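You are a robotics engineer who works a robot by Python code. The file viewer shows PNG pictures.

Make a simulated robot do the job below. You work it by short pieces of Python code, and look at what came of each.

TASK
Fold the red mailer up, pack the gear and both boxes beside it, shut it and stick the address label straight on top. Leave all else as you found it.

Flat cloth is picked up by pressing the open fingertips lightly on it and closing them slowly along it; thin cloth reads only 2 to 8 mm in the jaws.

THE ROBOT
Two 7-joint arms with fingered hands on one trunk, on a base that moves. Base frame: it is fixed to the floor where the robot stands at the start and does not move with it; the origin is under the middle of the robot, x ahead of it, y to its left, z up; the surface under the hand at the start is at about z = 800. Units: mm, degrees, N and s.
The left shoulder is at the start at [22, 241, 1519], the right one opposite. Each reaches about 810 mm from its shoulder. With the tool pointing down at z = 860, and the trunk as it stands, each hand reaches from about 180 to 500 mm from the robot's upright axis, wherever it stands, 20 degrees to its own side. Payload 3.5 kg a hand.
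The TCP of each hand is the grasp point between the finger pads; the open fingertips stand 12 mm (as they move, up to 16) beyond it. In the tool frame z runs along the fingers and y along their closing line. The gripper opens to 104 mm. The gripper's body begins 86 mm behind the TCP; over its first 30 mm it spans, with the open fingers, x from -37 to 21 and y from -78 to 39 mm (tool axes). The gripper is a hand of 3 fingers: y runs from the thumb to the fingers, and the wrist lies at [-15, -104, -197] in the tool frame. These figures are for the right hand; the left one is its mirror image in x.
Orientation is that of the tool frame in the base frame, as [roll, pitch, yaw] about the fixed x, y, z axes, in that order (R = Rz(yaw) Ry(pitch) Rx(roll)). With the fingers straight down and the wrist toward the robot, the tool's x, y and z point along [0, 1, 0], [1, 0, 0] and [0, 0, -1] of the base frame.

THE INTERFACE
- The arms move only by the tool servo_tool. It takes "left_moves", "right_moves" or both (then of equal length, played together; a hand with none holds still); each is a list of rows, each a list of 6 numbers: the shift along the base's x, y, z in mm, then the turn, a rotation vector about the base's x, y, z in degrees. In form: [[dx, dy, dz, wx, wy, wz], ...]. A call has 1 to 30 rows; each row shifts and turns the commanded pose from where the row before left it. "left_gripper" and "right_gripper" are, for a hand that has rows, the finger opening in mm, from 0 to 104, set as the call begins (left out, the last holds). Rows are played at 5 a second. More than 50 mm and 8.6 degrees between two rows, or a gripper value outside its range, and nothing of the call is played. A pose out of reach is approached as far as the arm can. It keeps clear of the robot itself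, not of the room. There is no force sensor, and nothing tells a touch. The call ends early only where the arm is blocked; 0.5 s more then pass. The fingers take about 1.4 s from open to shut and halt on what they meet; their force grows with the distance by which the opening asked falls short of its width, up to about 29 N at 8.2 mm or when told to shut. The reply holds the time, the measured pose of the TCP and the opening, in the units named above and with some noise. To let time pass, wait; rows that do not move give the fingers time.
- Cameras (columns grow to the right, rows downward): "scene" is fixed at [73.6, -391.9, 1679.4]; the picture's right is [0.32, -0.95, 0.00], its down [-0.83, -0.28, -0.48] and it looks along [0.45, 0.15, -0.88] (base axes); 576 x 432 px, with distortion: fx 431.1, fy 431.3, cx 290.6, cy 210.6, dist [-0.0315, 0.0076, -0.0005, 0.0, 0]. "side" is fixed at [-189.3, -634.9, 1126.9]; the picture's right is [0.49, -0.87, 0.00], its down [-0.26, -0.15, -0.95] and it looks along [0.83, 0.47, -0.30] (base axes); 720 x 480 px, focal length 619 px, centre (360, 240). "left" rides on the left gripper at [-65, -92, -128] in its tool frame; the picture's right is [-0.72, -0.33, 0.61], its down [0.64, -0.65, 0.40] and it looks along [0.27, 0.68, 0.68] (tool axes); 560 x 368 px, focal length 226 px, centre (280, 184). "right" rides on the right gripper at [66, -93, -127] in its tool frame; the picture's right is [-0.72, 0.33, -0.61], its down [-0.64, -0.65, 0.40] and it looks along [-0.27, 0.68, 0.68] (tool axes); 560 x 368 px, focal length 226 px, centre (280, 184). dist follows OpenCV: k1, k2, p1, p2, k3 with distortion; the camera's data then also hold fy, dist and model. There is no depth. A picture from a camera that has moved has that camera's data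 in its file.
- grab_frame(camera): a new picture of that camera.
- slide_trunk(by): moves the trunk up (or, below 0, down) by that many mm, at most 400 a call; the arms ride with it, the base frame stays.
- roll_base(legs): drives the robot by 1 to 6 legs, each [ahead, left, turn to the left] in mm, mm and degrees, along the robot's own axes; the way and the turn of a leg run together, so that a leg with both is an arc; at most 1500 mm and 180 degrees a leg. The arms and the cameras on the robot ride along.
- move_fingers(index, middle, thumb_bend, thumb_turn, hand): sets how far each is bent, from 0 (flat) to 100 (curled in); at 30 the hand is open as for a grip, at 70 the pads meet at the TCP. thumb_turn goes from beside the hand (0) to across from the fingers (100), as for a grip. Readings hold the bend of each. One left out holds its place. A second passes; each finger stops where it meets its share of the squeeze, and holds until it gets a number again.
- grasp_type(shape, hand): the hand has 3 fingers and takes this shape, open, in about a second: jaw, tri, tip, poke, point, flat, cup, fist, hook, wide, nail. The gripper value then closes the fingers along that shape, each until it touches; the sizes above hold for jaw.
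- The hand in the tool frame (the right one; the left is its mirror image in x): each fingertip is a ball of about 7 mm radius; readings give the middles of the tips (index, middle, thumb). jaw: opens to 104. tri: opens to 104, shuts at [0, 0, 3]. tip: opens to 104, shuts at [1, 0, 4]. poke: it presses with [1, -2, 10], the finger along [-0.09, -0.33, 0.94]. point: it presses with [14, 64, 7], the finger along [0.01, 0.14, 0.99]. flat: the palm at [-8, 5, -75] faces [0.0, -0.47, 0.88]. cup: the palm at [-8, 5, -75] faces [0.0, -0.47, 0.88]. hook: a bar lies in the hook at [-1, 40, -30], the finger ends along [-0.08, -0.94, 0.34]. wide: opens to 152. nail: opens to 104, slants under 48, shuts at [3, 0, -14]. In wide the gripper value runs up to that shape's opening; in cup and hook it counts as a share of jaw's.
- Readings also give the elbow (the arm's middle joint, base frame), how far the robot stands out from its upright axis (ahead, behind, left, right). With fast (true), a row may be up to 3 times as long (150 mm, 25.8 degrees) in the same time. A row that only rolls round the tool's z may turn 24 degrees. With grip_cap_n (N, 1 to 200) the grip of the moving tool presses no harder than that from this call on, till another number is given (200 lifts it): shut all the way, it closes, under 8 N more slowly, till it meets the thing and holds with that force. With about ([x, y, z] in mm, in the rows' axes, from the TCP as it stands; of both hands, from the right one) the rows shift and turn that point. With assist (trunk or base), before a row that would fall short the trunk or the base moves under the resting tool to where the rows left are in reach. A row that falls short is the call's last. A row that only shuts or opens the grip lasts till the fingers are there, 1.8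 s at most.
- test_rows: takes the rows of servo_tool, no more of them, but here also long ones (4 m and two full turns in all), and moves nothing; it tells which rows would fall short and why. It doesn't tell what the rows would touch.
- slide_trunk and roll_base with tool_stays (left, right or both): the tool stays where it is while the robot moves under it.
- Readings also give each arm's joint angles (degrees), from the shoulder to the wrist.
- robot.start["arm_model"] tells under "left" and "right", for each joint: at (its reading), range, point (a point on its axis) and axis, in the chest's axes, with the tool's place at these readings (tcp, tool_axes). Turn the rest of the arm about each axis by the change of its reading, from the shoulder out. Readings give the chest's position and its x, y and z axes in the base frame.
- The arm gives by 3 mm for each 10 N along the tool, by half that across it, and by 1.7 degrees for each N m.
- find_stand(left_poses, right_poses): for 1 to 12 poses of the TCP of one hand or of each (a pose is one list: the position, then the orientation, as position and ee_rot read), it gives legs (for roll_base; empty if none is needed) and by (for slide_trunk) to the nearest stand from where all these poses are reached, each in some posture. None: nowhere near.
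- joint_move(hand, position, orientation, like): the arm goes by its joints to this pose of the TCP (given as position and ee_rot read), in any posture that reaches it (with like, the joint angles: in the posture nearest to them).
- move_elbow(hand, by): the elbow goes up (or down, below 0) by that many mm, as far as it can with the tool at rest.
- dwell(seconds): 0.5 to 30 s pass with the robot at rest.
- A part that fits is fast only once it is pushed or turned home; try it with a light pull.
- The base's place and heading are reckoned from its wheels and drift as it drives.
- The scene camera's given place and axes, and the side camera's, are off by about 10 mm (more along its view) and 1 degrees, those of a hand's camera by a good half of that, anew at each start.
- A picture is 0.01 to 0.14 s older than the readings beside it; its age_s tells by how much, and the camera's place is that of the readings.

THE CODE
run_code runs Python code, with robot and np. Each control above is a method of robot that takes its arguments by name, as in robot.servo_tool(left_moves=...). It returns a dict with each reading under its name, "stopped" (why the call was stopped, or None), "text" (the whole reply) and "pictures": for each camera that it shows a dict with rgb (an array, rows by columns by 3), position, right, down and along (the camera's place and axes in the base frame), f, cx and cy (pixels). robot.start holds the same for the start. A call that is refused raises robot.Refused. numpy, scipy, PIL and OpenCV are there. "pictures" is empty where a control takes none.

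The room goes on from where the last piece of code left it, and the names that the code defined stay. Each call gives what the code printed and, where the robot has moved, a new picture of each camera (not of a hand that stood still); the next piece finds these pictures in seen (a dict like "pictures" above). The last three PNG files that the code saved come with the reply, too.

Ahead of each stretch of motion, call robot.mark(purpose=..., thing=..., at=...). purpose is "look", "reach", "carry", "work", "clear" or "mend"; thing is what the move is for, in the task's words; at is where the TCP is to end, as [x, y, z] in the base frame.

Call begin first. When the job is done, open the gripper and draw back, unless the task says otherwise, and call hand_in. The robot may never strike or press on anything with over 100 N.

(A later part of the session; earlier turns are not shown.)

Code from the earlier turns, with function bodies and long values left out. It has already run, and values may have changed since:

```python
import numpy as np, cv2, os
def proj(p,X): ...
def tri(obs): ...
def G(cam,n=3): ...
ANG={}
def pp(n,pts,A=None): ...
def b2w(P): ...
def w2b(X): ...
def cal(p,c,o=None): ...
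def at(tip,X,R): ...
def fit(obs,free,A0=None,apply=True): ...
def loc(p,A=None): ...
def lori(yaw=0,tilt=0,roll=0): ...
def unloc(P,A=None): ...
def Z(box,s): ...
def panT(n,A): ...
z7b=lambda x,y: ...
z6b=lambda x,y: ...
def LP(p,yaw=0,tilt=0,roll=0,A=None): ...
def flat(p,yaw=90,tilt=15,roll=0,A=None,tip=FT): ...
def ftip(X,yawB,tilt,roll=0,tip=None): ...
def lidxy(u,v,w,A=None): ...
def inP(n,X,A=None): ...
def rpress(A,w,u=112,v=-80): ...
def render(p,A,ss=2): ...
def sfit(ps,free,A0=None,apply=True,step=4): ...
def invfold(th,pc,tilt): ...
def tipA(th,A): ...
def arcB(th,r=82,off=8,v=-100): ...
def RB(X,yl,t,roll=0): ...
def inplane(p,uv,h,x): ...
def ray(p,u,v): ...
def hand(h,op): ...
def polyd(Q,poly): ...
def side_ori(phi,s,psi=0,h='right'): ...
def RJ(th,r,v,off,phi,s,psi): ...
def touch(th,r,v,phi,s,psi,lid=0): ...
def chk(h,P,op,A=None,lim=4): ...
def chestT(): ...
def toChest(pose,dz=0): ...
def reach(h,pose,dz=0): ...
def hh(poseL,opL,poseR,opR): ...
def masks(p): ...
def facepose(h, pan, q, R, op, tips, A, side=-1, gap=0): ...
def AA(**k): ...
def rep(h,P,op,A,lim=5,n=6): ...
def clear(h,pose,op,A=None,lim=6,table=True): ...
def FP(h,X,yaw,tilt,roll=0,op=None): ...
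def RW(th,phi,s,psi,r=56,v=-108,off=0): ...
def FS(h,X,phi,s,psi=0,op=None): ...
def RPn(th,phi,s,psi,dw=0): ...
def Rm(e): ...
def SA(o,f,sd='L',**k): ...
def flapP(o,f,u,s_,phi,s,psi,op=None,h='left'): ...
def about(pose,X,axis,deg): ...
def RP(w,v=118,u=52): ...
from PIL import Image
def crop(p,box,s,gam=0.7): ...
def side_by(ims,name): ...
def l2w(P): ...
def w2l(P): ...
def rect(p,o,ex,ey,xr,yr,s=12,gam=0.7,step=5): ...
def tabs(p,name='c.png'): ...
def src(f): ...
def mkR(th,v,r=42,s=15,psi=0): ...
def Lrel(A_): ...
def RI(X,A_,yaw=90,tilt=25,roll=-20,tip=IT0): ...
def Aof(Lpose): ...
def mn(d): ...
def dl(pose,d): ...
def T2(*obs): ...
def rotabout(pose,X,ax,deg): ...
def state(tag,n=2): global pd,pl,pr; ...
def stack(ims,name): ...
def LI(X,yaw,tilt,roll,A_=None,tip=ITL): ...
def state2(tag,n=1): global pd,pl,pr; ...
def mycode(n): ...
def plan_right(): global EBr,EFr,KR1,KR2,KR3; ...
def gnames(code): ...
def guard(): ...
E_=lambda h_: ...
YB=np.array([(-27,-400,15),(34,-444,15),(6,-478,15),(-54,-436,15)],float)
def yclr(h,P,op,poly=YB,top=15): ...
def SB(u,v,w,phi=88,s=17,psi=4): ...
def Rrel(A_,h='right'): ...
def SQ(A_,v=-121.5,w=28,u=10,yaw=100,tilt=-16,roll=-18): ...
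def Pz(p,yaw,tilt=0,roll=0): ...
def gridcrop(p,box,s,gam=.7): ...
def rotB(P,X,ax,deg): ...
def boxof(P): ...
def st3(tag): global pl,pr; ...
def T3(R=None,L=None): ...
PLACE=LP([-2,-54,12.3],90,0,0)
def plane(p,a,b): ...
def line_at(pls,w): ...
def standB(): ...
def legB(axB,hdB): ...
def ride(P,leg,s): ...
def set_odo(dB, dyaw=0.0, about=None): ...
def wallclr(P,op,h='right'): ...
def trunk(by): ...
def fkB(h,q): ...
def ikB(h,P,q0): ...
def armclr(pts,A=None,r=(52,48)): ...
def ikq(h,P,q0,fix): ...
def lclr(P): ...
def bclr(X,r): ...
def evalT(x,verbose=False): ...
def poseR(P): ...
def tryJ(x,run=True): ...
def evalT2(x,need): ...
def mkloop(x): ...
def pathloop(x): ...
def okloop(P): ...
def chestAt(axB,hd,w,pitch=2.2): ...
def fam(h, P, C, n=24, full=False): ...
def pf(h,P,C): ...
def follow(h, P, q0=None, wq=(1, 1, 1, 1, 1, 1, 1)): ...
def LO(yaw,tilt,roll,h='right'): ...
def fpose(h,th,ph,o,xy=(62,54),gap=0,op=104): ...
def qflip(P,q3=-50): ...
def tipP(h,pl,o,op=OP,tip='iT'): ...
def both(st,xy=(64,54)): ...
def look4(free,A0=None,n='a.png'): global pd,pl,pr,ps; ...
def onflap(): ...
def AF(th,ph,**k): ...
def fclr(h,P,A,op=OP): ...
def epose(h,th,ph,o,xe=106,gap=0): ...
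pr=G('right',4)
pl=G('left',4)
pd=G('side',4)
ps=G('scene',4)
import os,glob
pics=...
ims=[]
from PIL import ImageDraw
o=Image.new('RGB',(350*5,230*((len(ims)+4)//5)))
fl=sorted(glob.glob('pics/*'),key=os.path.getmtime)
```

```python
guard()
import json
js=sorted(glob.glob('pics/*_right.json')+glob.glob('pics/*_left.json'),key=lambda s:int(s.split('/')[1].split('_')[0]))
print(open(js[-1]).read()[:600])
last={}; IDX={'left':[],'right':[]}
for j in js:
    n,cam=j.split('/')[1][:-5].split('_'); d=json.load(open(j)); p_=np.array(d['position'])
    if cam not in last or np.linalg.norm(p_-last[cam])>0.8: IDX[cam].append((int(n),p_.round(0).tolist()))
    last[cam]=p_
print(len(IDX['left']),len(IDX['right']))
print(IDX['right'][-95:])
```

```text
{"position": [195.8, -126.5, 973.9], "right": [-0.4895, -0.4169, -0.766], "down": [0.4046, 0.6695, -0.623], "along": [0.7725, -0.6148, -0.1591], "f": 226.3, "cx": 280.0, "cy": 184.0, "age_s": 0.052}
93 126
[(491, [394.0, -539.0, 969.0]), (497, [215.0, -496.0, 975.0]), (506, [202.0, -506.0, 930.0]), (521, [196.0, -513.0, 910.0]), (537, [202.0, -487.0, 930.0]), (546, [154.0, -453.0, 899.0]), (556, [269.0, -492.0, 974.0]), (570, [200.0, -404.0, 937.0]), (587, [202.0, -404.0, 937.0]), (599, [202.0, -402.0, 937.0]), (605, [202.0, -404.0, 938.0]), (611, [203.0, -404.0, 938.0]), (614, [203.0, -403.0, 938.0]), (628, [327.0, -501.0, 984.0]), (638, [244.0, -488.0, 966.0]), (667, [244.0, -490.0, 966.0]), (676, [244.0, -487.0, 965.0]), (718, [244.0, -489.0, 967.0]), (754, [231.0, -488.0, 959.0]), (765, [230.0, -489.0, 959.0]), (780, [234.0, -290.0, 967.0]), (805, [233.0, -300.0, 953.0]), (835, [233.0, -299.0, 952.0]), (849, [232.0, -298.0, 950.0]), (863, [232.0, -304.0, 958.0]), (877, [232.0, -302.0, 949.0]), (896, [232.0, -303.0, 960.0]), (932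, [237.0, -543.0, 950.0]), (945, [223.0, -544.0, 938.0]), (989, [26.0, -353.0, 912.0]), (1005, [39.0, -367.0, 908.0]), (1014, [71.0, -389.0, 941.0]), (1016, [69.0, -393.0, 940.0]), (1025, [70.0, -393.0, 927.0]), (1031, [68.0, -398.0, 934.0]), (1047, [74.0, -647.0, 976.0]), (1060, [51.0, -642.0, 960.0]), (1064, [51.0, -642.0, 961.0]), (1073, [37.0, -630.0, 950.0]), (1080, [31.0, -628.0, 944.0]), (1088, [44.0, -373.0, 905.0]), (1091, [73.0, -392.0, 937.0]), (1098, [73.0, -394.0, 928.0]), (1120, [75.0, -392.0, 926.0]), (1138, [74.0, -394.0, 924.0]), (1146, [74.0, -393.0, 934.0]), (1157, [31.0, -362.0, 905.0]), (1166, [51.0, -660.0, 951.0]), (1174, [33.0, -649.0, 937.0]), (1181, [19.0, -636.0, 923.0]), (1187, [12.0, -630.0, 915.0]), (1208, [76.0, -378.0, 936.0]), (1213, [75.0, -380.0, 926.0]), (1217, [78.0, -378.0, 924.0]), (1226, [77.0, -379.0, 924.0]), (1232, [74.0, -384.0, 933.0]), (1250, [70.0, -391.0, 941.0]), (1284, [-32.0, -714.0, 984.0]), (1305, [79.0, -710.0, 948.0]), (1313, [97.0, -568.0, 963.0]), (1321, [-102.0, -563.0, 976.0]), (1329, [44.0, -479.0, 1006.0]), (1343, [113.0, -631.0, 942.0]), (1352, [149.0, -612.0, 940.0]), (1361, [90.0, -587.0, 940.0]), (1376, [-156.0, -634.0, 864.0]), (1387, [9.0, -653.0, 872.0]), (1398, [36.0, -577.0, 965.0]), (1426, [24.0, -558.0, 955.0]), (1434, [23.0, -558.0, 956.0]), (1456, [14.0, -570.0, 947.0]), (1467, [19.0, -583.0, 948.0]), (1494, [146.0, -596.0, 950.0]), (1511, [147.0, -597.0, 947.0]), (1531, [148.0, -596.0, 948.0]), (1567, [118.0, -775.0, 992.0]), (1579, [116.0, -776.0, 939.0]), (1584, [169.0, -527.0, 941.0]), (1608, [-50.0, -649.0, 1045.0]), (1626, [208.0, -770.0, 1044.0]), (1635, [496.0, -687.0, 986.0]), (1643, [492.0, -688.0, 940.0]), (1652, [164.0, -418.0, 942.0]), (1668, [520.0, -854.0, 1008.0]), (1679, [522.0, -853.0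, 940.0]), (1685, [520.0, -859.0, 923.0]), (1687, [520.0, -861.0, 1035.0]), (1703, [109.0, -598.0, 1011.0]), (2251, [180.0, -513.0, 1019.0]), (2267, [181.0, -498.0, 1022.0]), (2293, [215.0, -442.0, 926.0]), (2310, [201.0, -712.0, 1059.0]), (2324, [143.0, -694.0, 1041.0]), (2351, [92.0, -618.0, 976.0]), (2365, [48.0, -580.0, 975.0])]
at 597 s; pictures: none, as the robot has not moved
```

```python
guard()
print(IDX['left'][-32:])
def ld(n,cam,k=1):
    fs=sorted([f for f in glob.glob('pics/*_%s.png'%cam) if int(f.split('/')[1].split('_')[0])>=n],key=lambda s:int(s.split('/')[1].split('_')[0]))[:k]
    d=json.load(open(fs[0][:-4]+'.json')); d={a:(np.array(b) if isinstance(b,list) else b) for a,b in d.items()}
    d['rgb']=np.mean([np.asarray(Image.open(f).convert('RGB'),float) for f in fs],0).astype(np.uint8); d['files']=fs; return d
a=ld(2293,'right',4); b=ld(1652,'right',3); c=ld(1584,'right',3); print(a['files'],b['files'],c['files'])
side_by([crop(a,(195,45,300,175),8,.5)],'a.png')
side_by([crop(b,(0,0,560,368),2,.6)],'b.png'); side_by([crop(c,(0,0,560,368),2,.6)],'c.png')
```

```text
[(1192, [249.0, -240.0, 957.0]), (1199, [250.0, -239.0, 954.0]), (1207, [250.0, -241.0, 956.0]), (1215, [250.0, -242.0, 956.0]), (1246, [251.0, -240.0, 954.0]), (1281, [264.0, -245.0, 1044.0]), (1298, [248.0, -298.0, 941.0]), (1311, [247.0, -300.0, 942.0]), (1363, [222.0, -298.0, 957.0]), (1378, [241.0, -296.0, 941.0]), (1389, [239.0, -298.0, 940.0]), (1429, [240.0, -298.0, 940.0]), (1430, [240.0, -299.0, 941.0]), (1431, [240.0, -300.0, 940.0]), (1437, [239.0, -298.0, 941.0]), (1470, [240.0, -298.0, 940.0]), (1491, [173.0, -319.0, 950.0]), (1507, [172.0, -317.0, 926.0]), (1523, [171.0, -326.0, 933.0]), (1529, [170.0, -326.0, 932.0]), (1534, [171.0, -326.0, 929.0]), (1541, [175.0, -313.0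, 957.0]), (1564, [166.0, -182.0, 1071.0]), (1629, [-22.0, -312.0, 1072.0]), (1682, [-22.0, -313.0, 1000.0]), (1689, [-22.0, -313.0, 1114.0]), (1705, [-22.0, -313.0, 1116.0]), (2270, [155.0, -233.0, 1115.0]), (2313, [403.0, -113.0, 1056.0]), (2327, [346.0, -92.0, 1042.0]), (2354, [253.0, -122.0, 978.0]), (2368, [196.0, -126.0, 974.0])]
['pics/2293_right.png', 'pics/2294_right.png', 'pics/2295_right.png', 'pics/2305_right.png'] ['pics/1652_right.png', 'pics/1653_right.png', 'pics/1658_right.png'] ['pics/1584_right.png', 'pics/1585_right.png', 'pics/1588_right.png']
at 597 s; pictures: a.png, b.png, c.png
```

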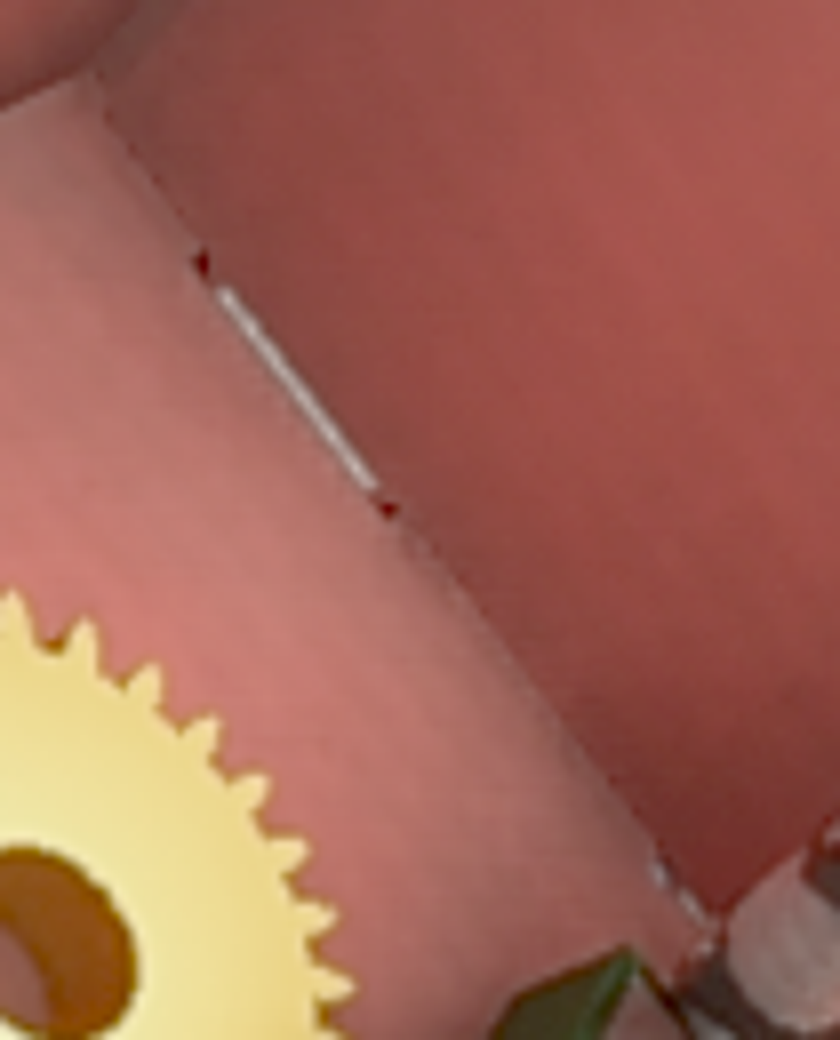

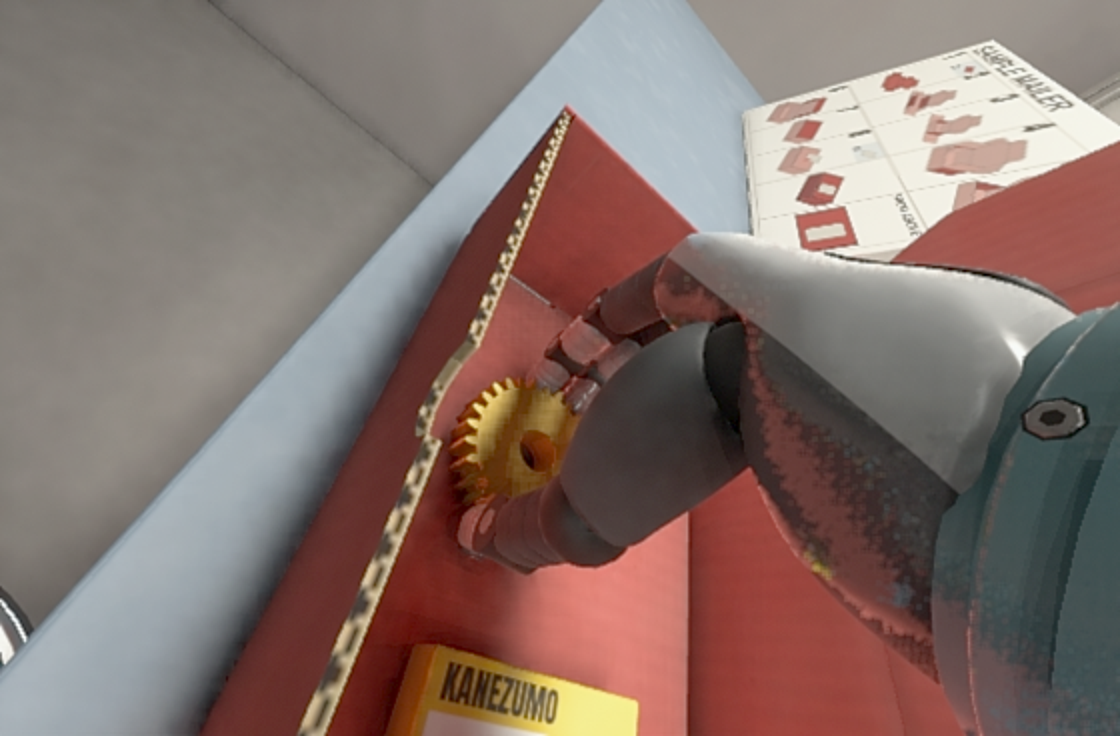

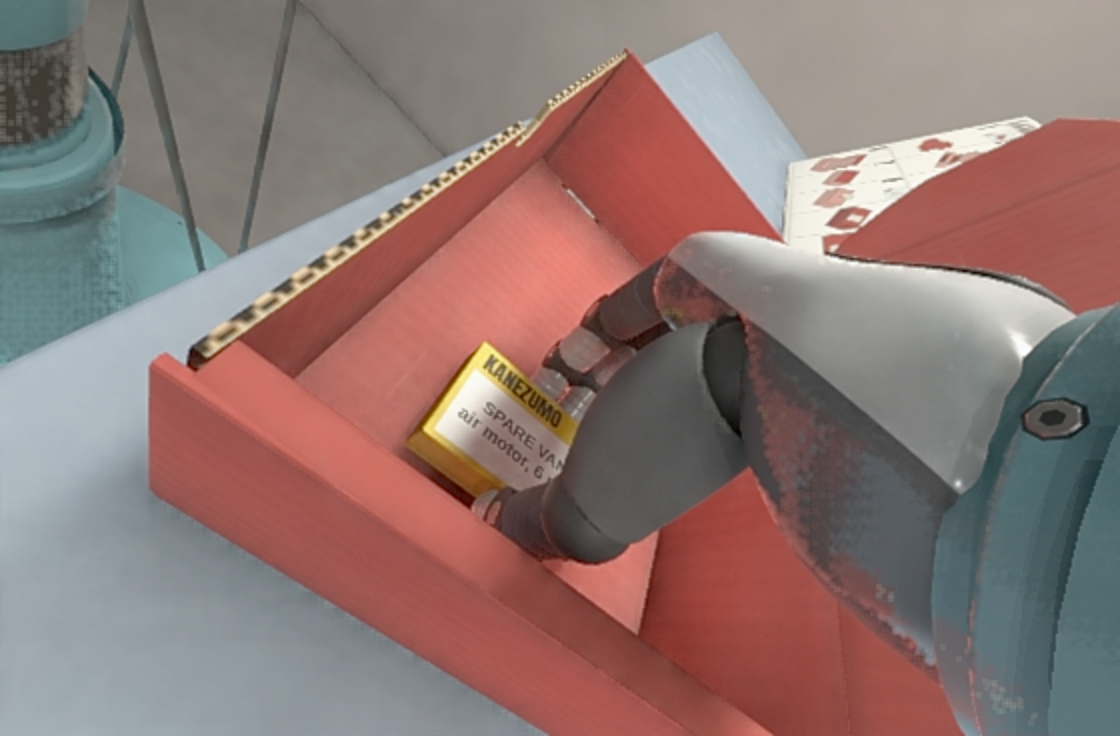

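```python
guard()
P_=[ld(n,'left',k) for n,k in ((1491,2),(1507,1),(1529,2),(1534,2),(1541,3))]
for p in P_: print(p['files'])
o=[crop(p,(270,250,400,368),5,.5) for p in P_]
side_by(o[:3],'a.png'); side_by(o[3:],'b.png')
e=ld(2270,'left',6); print(e['files']); f=ld(2313,'left',3)
side_by([crop(e,(290,200,380,280),10,.5),crop(f,(340,110,450,170),8,.5)],'c.png')
```

```text
['pics/1491_left.png', 'pics/1492_left.png']
['pics/1507_left.png']
['pics/1529_left.png', 'pics/1530_left.png']
['pics/1534_left.png', 'pics/1535_left.png']
['pics/1541_left.png', 'pics/1542_left.png', 'pics/1543_left.png']
['pics/2270_left.png', 'pics/2271_left.png', 'pics/2272_left.png', 'pics/2276_left.png', 'pics/2280_left.png', 'pics/2281_left.png']
at 597 s; pictures: a.png, b.png, c.png
```

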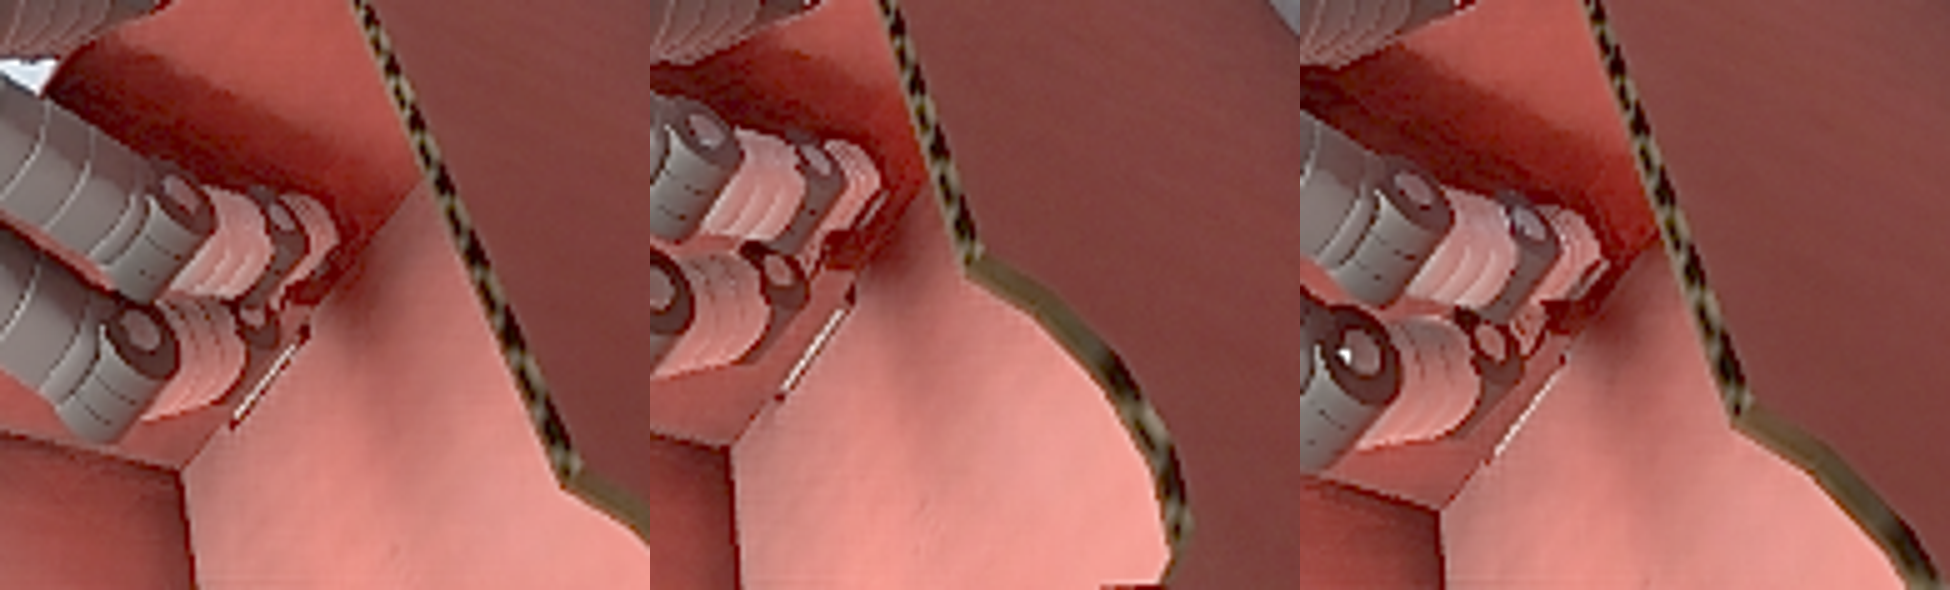

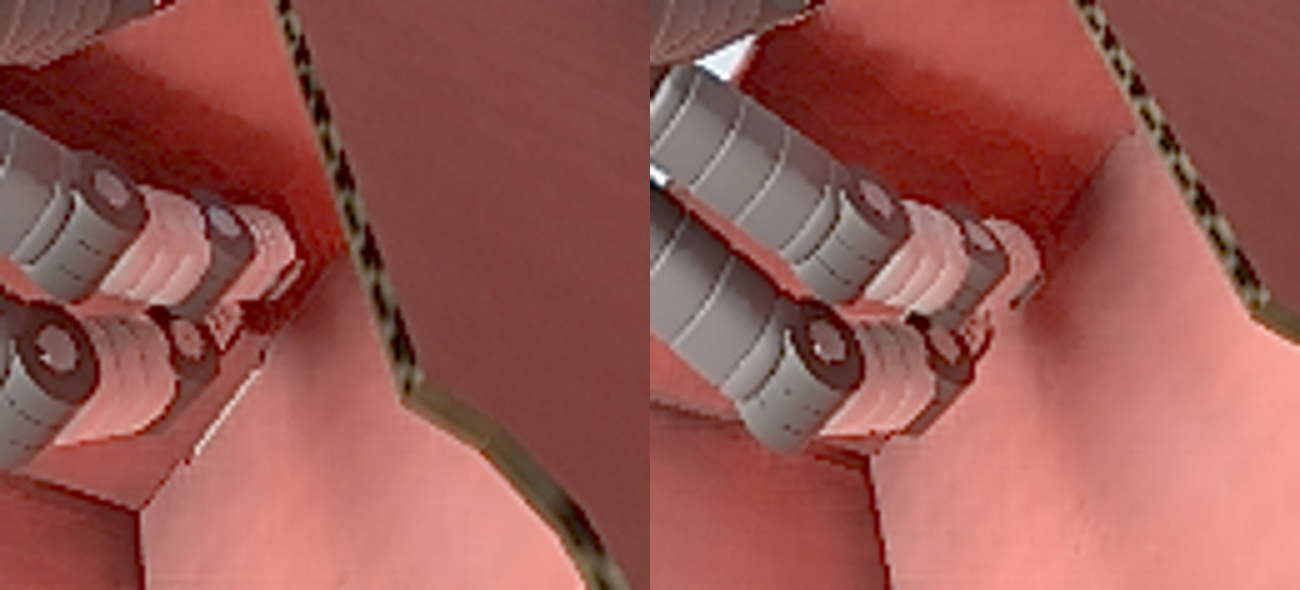

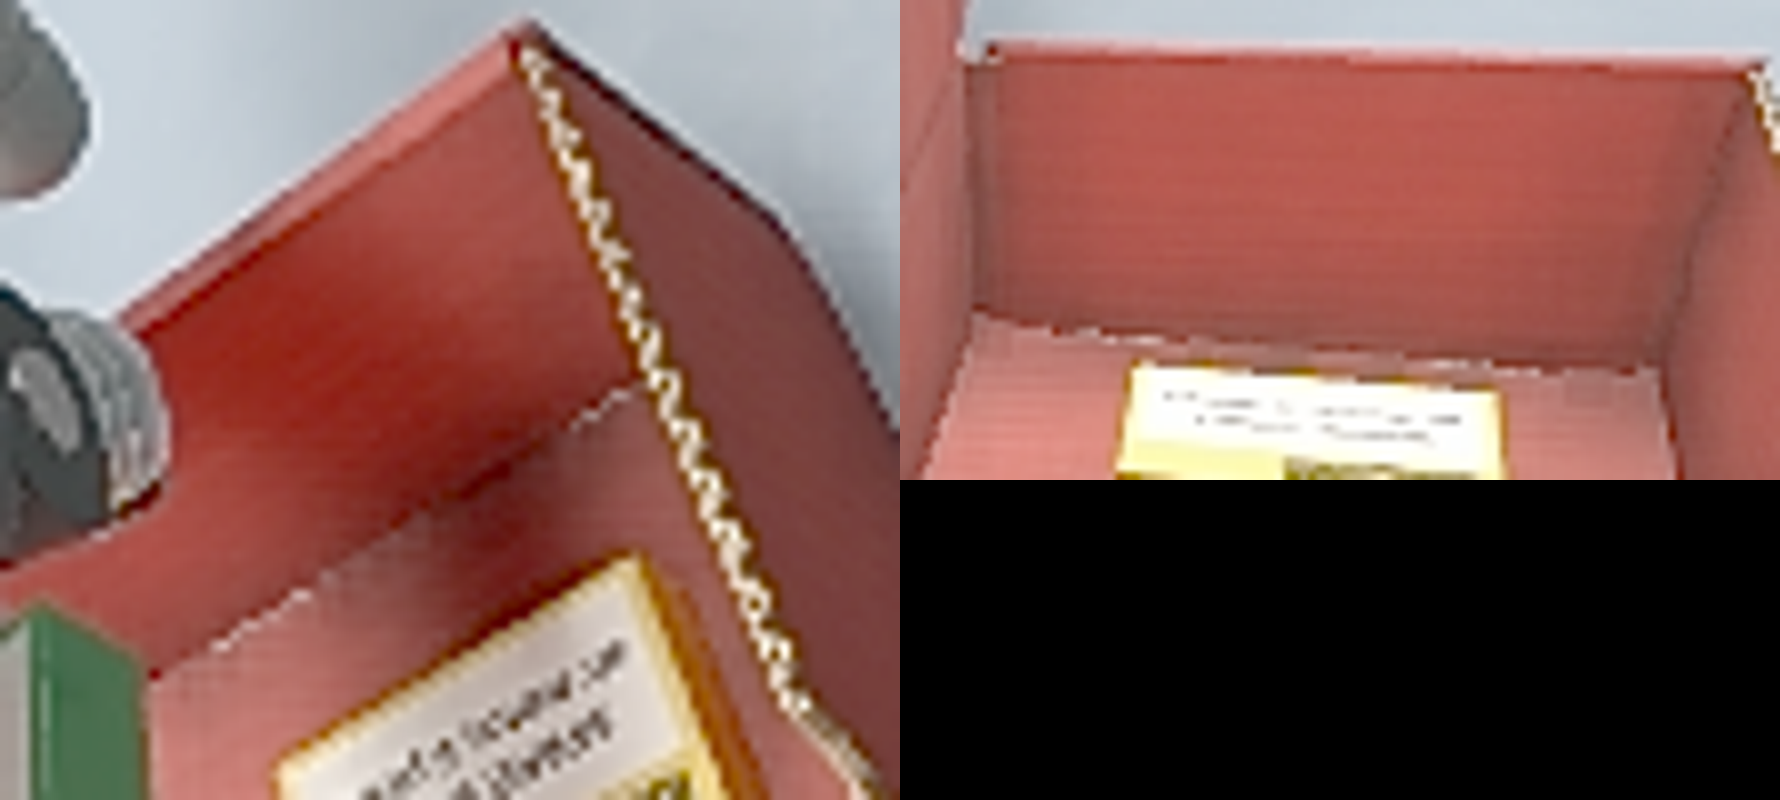

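```python
guard()
from scipy.ndimage import map_coordinates
def white(p,pan,uc,A,sg,span=9,n=1,yc=283):
    # integrated white across the tab, in mm along the inner panel
    ys=np.arange(yc-span,yc+span,.1); us=np.arange(uc-8,uc+8,.25)
    U,Y=np.meshgrid(us,ys); X=b2w(pp(pan,np.c_[U.ravel(),sg*Y.ravel()],A)); uv=proj(p,X)-.5
    lin=(np.asarray(p['rgb'],float)/255)**2.2
    ch=[map_coordinates(lin[...,k],[uv[:,1],uv[:,0]],order=1).reshape(U.shape).mean(1) for k in range(3)]
    R_,G_=ch[0],ch[1]; k=(G_-R_*np.median(G_[:30]/R_[:30])); j=k.argmax(); w=slice(max(0,j-45),j+45)
    return round(float(k[w].sum()*.1/np.median(R_[:30])),2),round(ys[j],1)
Aold=AA(du=-41.6,dv=-82.4,yaw=-5.1,oL=90,sL=84,iL=96)
a=cal(ld(2293,'right',4),'right'); e=cal(ld(2270,'left',6),'left'); f=cal(ld(2313,'left',3),'left'); g=cal(ld(2267,'right',4),'right'); h_=cal(ld(2310,'right',3),'right')
print('left wall', [white(p,'iL',u_,Aold,1) for p,u_ in((a,-42),(g,-42),(g,42),(h_,-42),(h_,42))])
print('right wall',[white(p,'iR',u_,Aold,-1) for p,u_ in((e,42),(f,42),(f,-42))],[white(pl,'iR',u_,ANG,-1) for u_ in(42,-42)])
print('free tab',[white(pl,'iL',u_,ANG,1) for u_ in(-42,42)],[white(ps,'iL',u_,ANG,1) for u_ in(-42,42)])
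R_,t_=panT('iL',ANG); o_=unloc(t_); ex=unloc(t_+R_[:,0])-o_; ey=unloc(t_+R_[:,1])-o_; ez=unloc(t_+R_[:,2])-o_
rect(pl,o_-ez*.7,ex,ey,(-90,90),(195,295),s=8,gam=.6).save('a.png')
rect(pd,[0,0,1.7],[1,0,0],[0,1,0],(0,90),(100,135),s=14,gam=.6).save('b.png')
rect(ps,[0,0,19],[0,-1,0],[1,0,0],(-130,130),(-90,90),s=4,step=10).save('c.png')
```

```text
left wall [(3.02, np.float64(287.8)), (3.92, np.float64(286.7)), (12.12, np.float64(281.1)), (3.17, np.float64(283.4)), (40.53, np.float64(290.3))]
right wall [(2.14, np.float64(288.9)), (1.76, np.float64(288.4)), (2.21, np.float64(288.3))] [(11.62, np.float64(291.9)), (-0.11, np.float64(277.2))]
free tab [(2.61, np.float64(286.3)), (3.43, np.float64(286.5))] [(1.72, np.float64(284.6)), (2.05, np.float64(284.9))]
at 597 s; pictures: a.png, b.png, c.png
```

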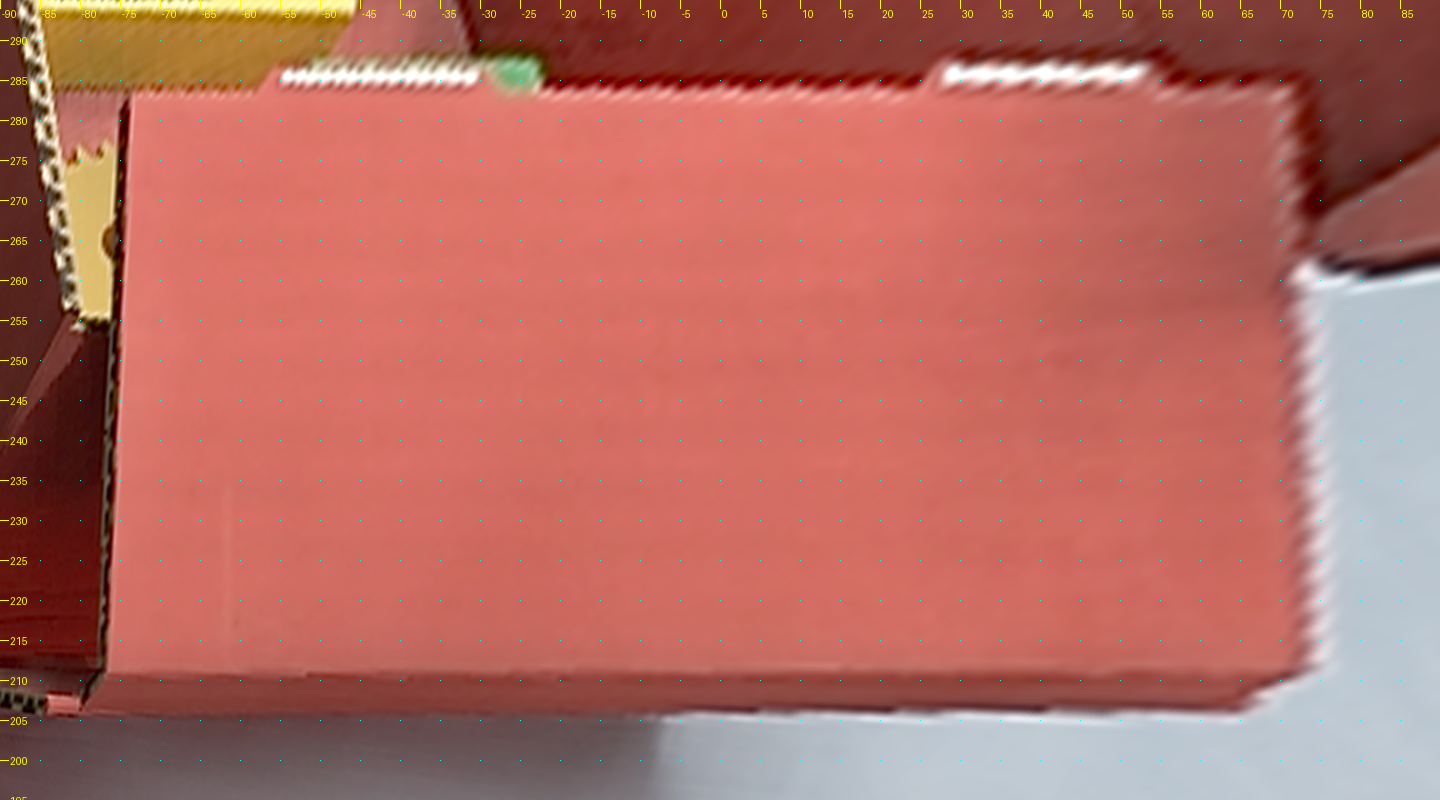

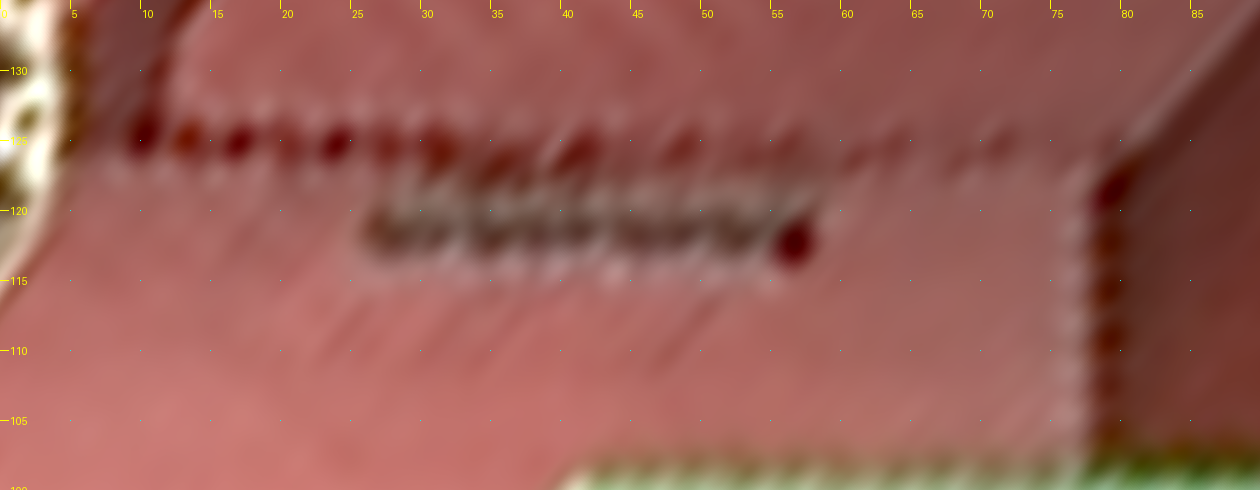

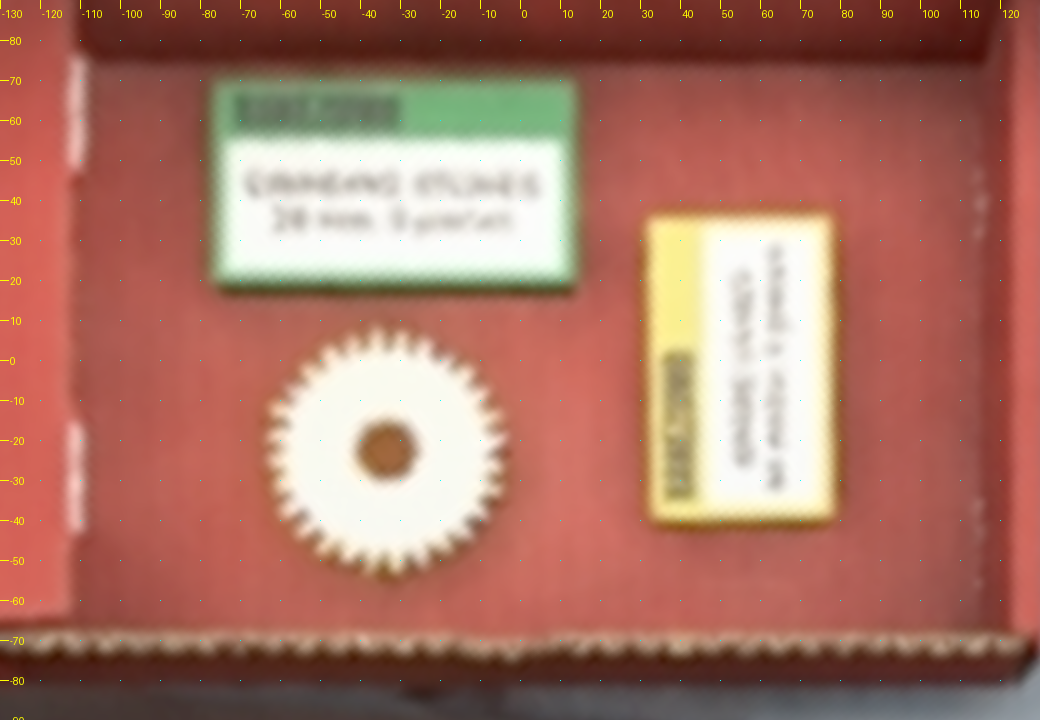

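```python
guard()
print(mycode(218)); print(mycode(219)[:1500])
R_=[]
for n,k in ((1491,4),(1507,2),(1529,2),(1531,2),(1534,2)):
    p=cal(ld(n,'left',k),'left',np.zeros(3)); A_=AA(du=-45,dv=-82,yaw=-5,lid=-3.5,dR=0,dL=0,oL=90,sL=84,iL=96)
    R_.append(rect(p,[0,0,0],[1,0,0],[0,1,0],(0,1),(0,1)) if False else p)
    print(p['files'],unloc(w2b(p['position']),A_).round(0))
rect(pr,[0,122,0],[1,0,0],[0,0,1],(-90,95),(-5,90),s=7,gam=.55).save('a.png')
rect(pd,[0,122,0],[1,0,0],[0,0,1],(-90,95),(-5,90),s=7,gam=.55).save('b.png')
```

```text
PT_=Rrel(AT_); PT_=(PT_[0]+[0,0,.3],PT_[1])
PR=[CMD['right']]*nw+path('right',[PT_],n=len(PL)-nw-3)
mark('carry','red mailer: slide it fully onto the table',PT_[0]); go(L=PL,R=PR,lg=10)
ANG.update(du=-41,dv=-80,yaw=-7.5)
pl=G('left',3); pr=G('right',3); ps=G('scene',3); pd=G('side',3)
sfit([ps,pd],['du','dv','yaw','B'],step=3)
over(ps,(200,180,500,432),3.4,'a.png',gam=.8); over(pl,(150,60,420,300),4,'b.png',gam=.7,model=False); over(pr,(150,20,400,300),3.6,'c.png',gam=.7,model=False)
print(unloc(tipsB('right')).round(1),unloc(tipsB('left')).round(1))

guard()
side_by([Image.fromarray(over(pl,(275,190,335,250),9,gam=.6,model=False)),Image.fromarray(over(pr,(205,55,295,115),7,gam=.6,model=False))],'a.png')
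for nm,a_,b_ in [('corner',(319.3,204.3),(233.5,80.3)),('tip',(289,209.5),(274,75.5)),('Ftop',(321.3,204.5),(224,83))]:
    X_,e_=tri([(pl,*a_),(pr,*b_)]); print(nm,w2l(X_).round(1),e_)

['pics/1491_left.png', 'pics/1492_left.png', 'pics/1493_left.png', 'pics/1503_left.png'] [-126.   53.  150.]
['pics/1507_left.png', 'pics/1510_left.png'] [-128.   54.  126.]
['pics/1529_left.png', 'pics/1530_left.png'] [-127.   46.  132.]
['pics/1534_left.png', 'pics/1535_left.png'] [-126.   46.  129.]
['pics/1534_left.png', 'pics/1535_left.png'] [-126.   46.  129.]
at 597 s; pictures: a.png, b.png
```

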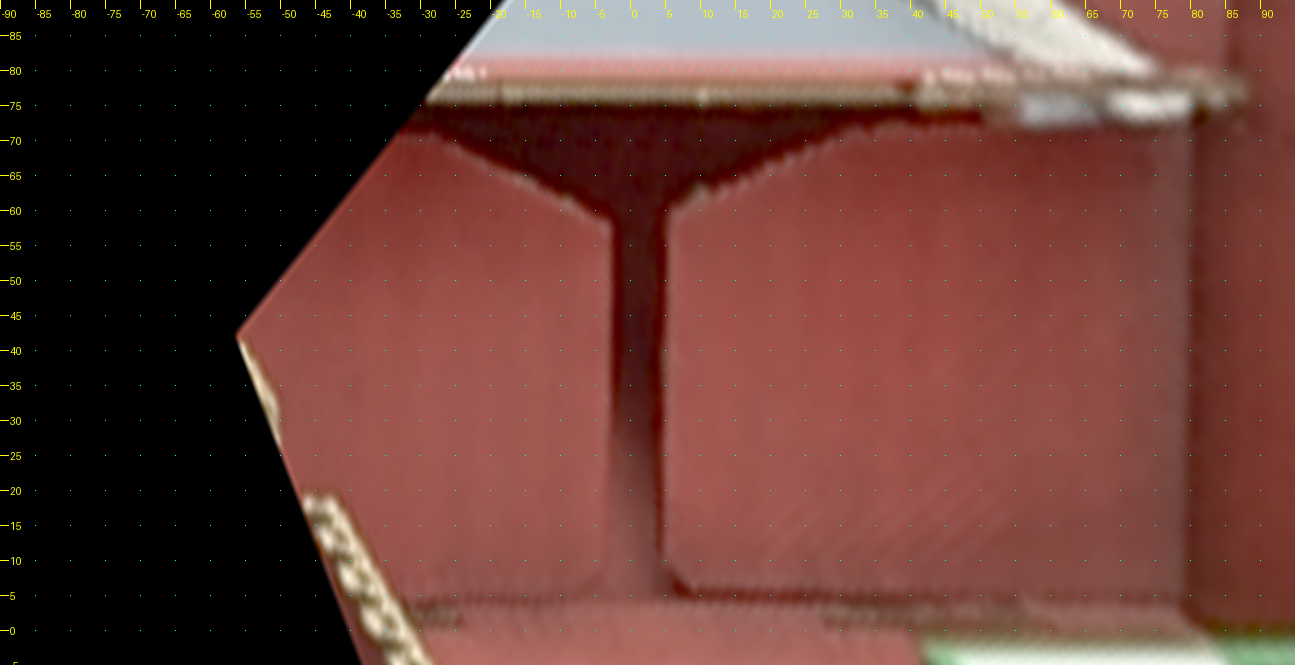

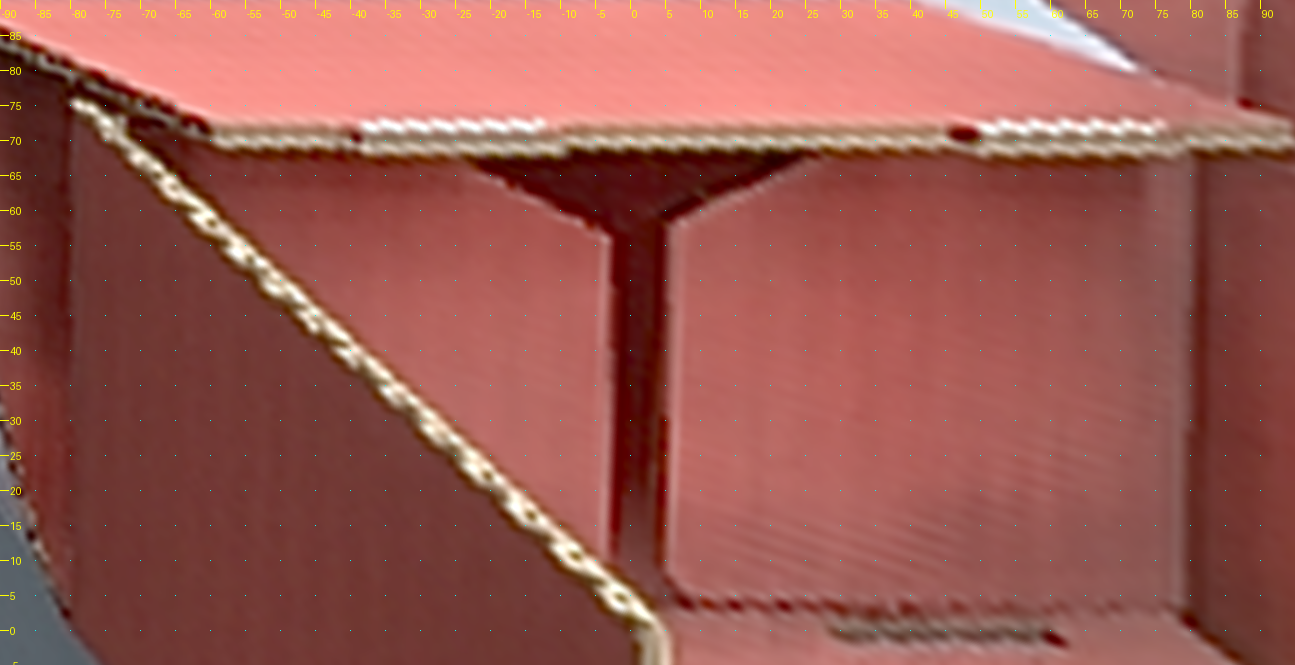

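```python
guard()
ims=[]
def footrect(p,A,pan,uc,sg,s=16,gam=.5):
    R_,t_=panT(pan,A); o_=unloc(t_); ex=unloc(t_+R_[:,0])-o_; ey=(unloc(t_+R_[:,1])-o_)*-sg
    return rect(p,o_-ey*283,ex,ey,(uc-22,uc+22),(-10,6),s=s,gam=gam)
for n,k in ((1491,4),(1507,2),(1529,2),(1534,2)):
    p=cal(ld(n,'left',k),'left',np.zeros(3)); A_=AA(du=-45,dv=-82,yaw=-5,lid=-3.5,dR=0,dL=0,oL=90,sL=84,iL=96)
    A_=sfit([p],['du','dv','yaw'],A0=A_,apply=False)
    print(n,white(p,'iR',42,A_,-1,span=9,yc=284)); ims.append(footrect(p,A_,'iR',42,-1))
ims.append(footrect(e,Aold,'iR',42,-1)); ims.append(footrect(a,Aold,'iL',-42,1))
stack(ims[:3],'a.png'); stack(ims[3:],'b.png'); side_by([Image.open('a.png').copy(),Image.open('b.png').copy()],'c.png'); os.remove('a.png'); os.remove('b.png')
```

```text
{'du': -33.3, 'dv': -84.5, 'yaw': -9.2} cost 1559 -> 1331
1491 (1.69, np.float64(288.3))
{'du': -40.7, 'dv': -85.6, 'yaw': -6.3} cost 1178 -> 1078
1507 (3.11, np.float64(291.2))
{'du': -40.3, 'dv': -78.7, 'yaw': -5.6} cost 1386 -> 1273
1529 (5.97, np.float64(286.7))
{'du': -39.4, 'dv': -80.3, 'yaw': -6.1} cost 1399 -> 1268
1534 (1.06, np.float64(289.3))
at 597 s; pictures: c.png
```

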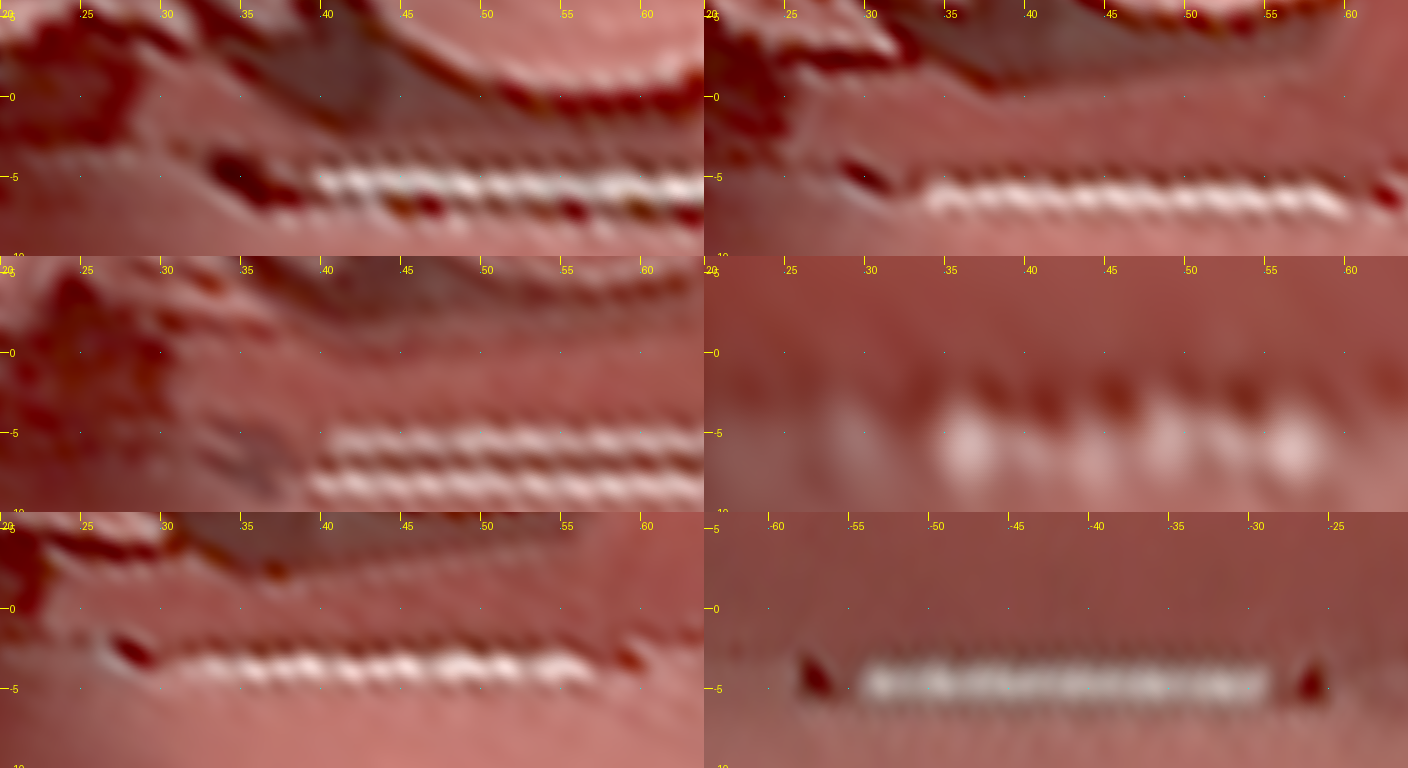

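```python
guard()
print('YB',YB if np.size(YB)<30 else np.shape(YB), unloc(PLACE[0]))
X,e_=tri([(pr,123.7,160.0),(pl,451.3,121.3)]); print('yellow top back-left',w2l(X).round(1),e_)
X,e_=tri([(pr,84.8,88.2),(pd,329.3,355.2)]); print('green top front-left',w2l(X).round(1),e_)
X,e_=tri([(pr,114.5,101.5),(pd,363.2,341)]); print('green top back-left',w2l(X).round(1),e_)
AR=AA(dR=28,dL=28)   # flaps let go
def LW(o,tot,**k):
    s=(tot-o-9)/2; A=dict(AR); A.update(oL=o,sL=s,iL=tot-o-s); A.update(k); return A
UL=-8
def wallpose(o,tot,op,l,T=None,rho=None,gap=0):
    A=LW(o,tot); S=hand('left',op); th=pp('oL',[[0,126.5+l,-7.6-gap]],A)[0]; th=unloc(th); th[0]=UL
    if T is None:
        R_,t_=panT('iL',A)
        def f(T):
            P=at(S['tT'][0,:3],loc(th),LO(90,T,0,'left')); q=(P[0]+P[1]@S['iT'][0,:3]-t_)@R_; return q[2]+7.4
        from scipy.optimize import brentq
        T=brentq(f,-25,70)
    P=at(S['tT'][0,:3],loc(th),LO(90,T,0,'left')); R_,t_=panT('iL',A); q=(P[0]+P[1]@S['iT'][0,:3]-t_)@R_
    return P,A,T,(q[1]-209,q[2])
for o,tot,op,l,T,g in [(51.4,167,57,50,52,4),(51.4,167,57,50,52,0),(65,180.6,57,50,42,0),(77,192.6,57,50,28,0),(86,201.6,57,50,None,0),(86,212,57,45,None,0),(86,228,42,40,None,0),(87,242,30,34,None,0),(88,256,18,29,None,0)]:
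    try:
        P,A,T,q=wallpose(o,tot,op,l,T,gap=g); tip=unloc(pp('iL',[[40,285,-.7]],A)[0])
        print(o,tot,op,'T',round(T),np.round(q,1),unloc(P[0]).round(0),'tab',tip[1:].round(0),clear('left',P,op,A,lim=6),round(reach('left',P)))
    except Exception as ex: print(o,tot,ex)
```

```text
YB [[ -27. -400.   15.]
 [  34. -444.   15.]
 [   6. -478.   15.]
 [ -54. -436.   15.]] [ 25.43 -55.91  12.3 ]
yellow top back-left [ 36.9 -37.4  15.6] [array([-0.9,  0.2]), array([-0.8, -0.1])]
green top front-left [19.4 74.9 20.1] [array([-0.4,  0.2]), array([ 0.1, -0.4])]
green top back-left [35.9 42.  40.5] [array([ 1.5, -0.6]), array([-0.5,  1.8])]
51.4 167 57 T 52 [53.9 -8.9] [ -8. 147.  63.] tab [99. 85.] {'iT-iL': 1.5, 'mT-iL': 1.5, 'tT-oL': 4.2} 557
51.4 167 57 T 52 [ 57.5 -10.6] [ -8. 144.  65.] tab [99. 85.] {'tT-oL': 0.2, 't-oL': 2.0, 'iT-iL': 3.2, 'mT-iL': 3.2} 554
65 180.6 57 T 42 [ 54.6 -14.1] [ -8. 130.  69.] tab [80. 77.] {'tT-oL': 0.2, 't-oL': 2.4} 518
77 192.6 57 T 28 [ 56.2 -12.2] [ -8. 115.  67.] tab [65. 65.] {'tT-oL': 0.2, 't-oL': 2.2, 'iT-iL': 4.8, 'mT-iL': 4.8} 479
86 201.6 57 T 14 [59.9 -7.4] [ -8. 104.  62.] tab [56. 55.] {'iT-iL': 0.0, 'mT-iL': 0.0, 'tT-oL': 0.2, 't-oL': 1.7} 452
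86 212 57 T 7 [65.9 -7.4] [ -8. 102.  52.] tab [62. 42.] {'iT-iL': -0.0, 'mT-iL': -0.0, 'tT-oL': 0.2, 't-oL': 1.0, 't-sL': 3.3} 447
86 228 42 T 3 [58.9 -7.4] [ -8. 109.  44.] tab [74. 25.] {'iT-iL': -0.0, 'mT-iL': -0.0, 'tT-oL': 0.2, 't-oL': 1.2, 't-sL': 4.9, 'i-iL': 5.8, 'm-iL': 5.8} 447
87 242 f(a) and f(b) must have different signs
88 256 f(a) and f(b) must have different signs
at 597 s; pictures: none, as the robot has not moved
```

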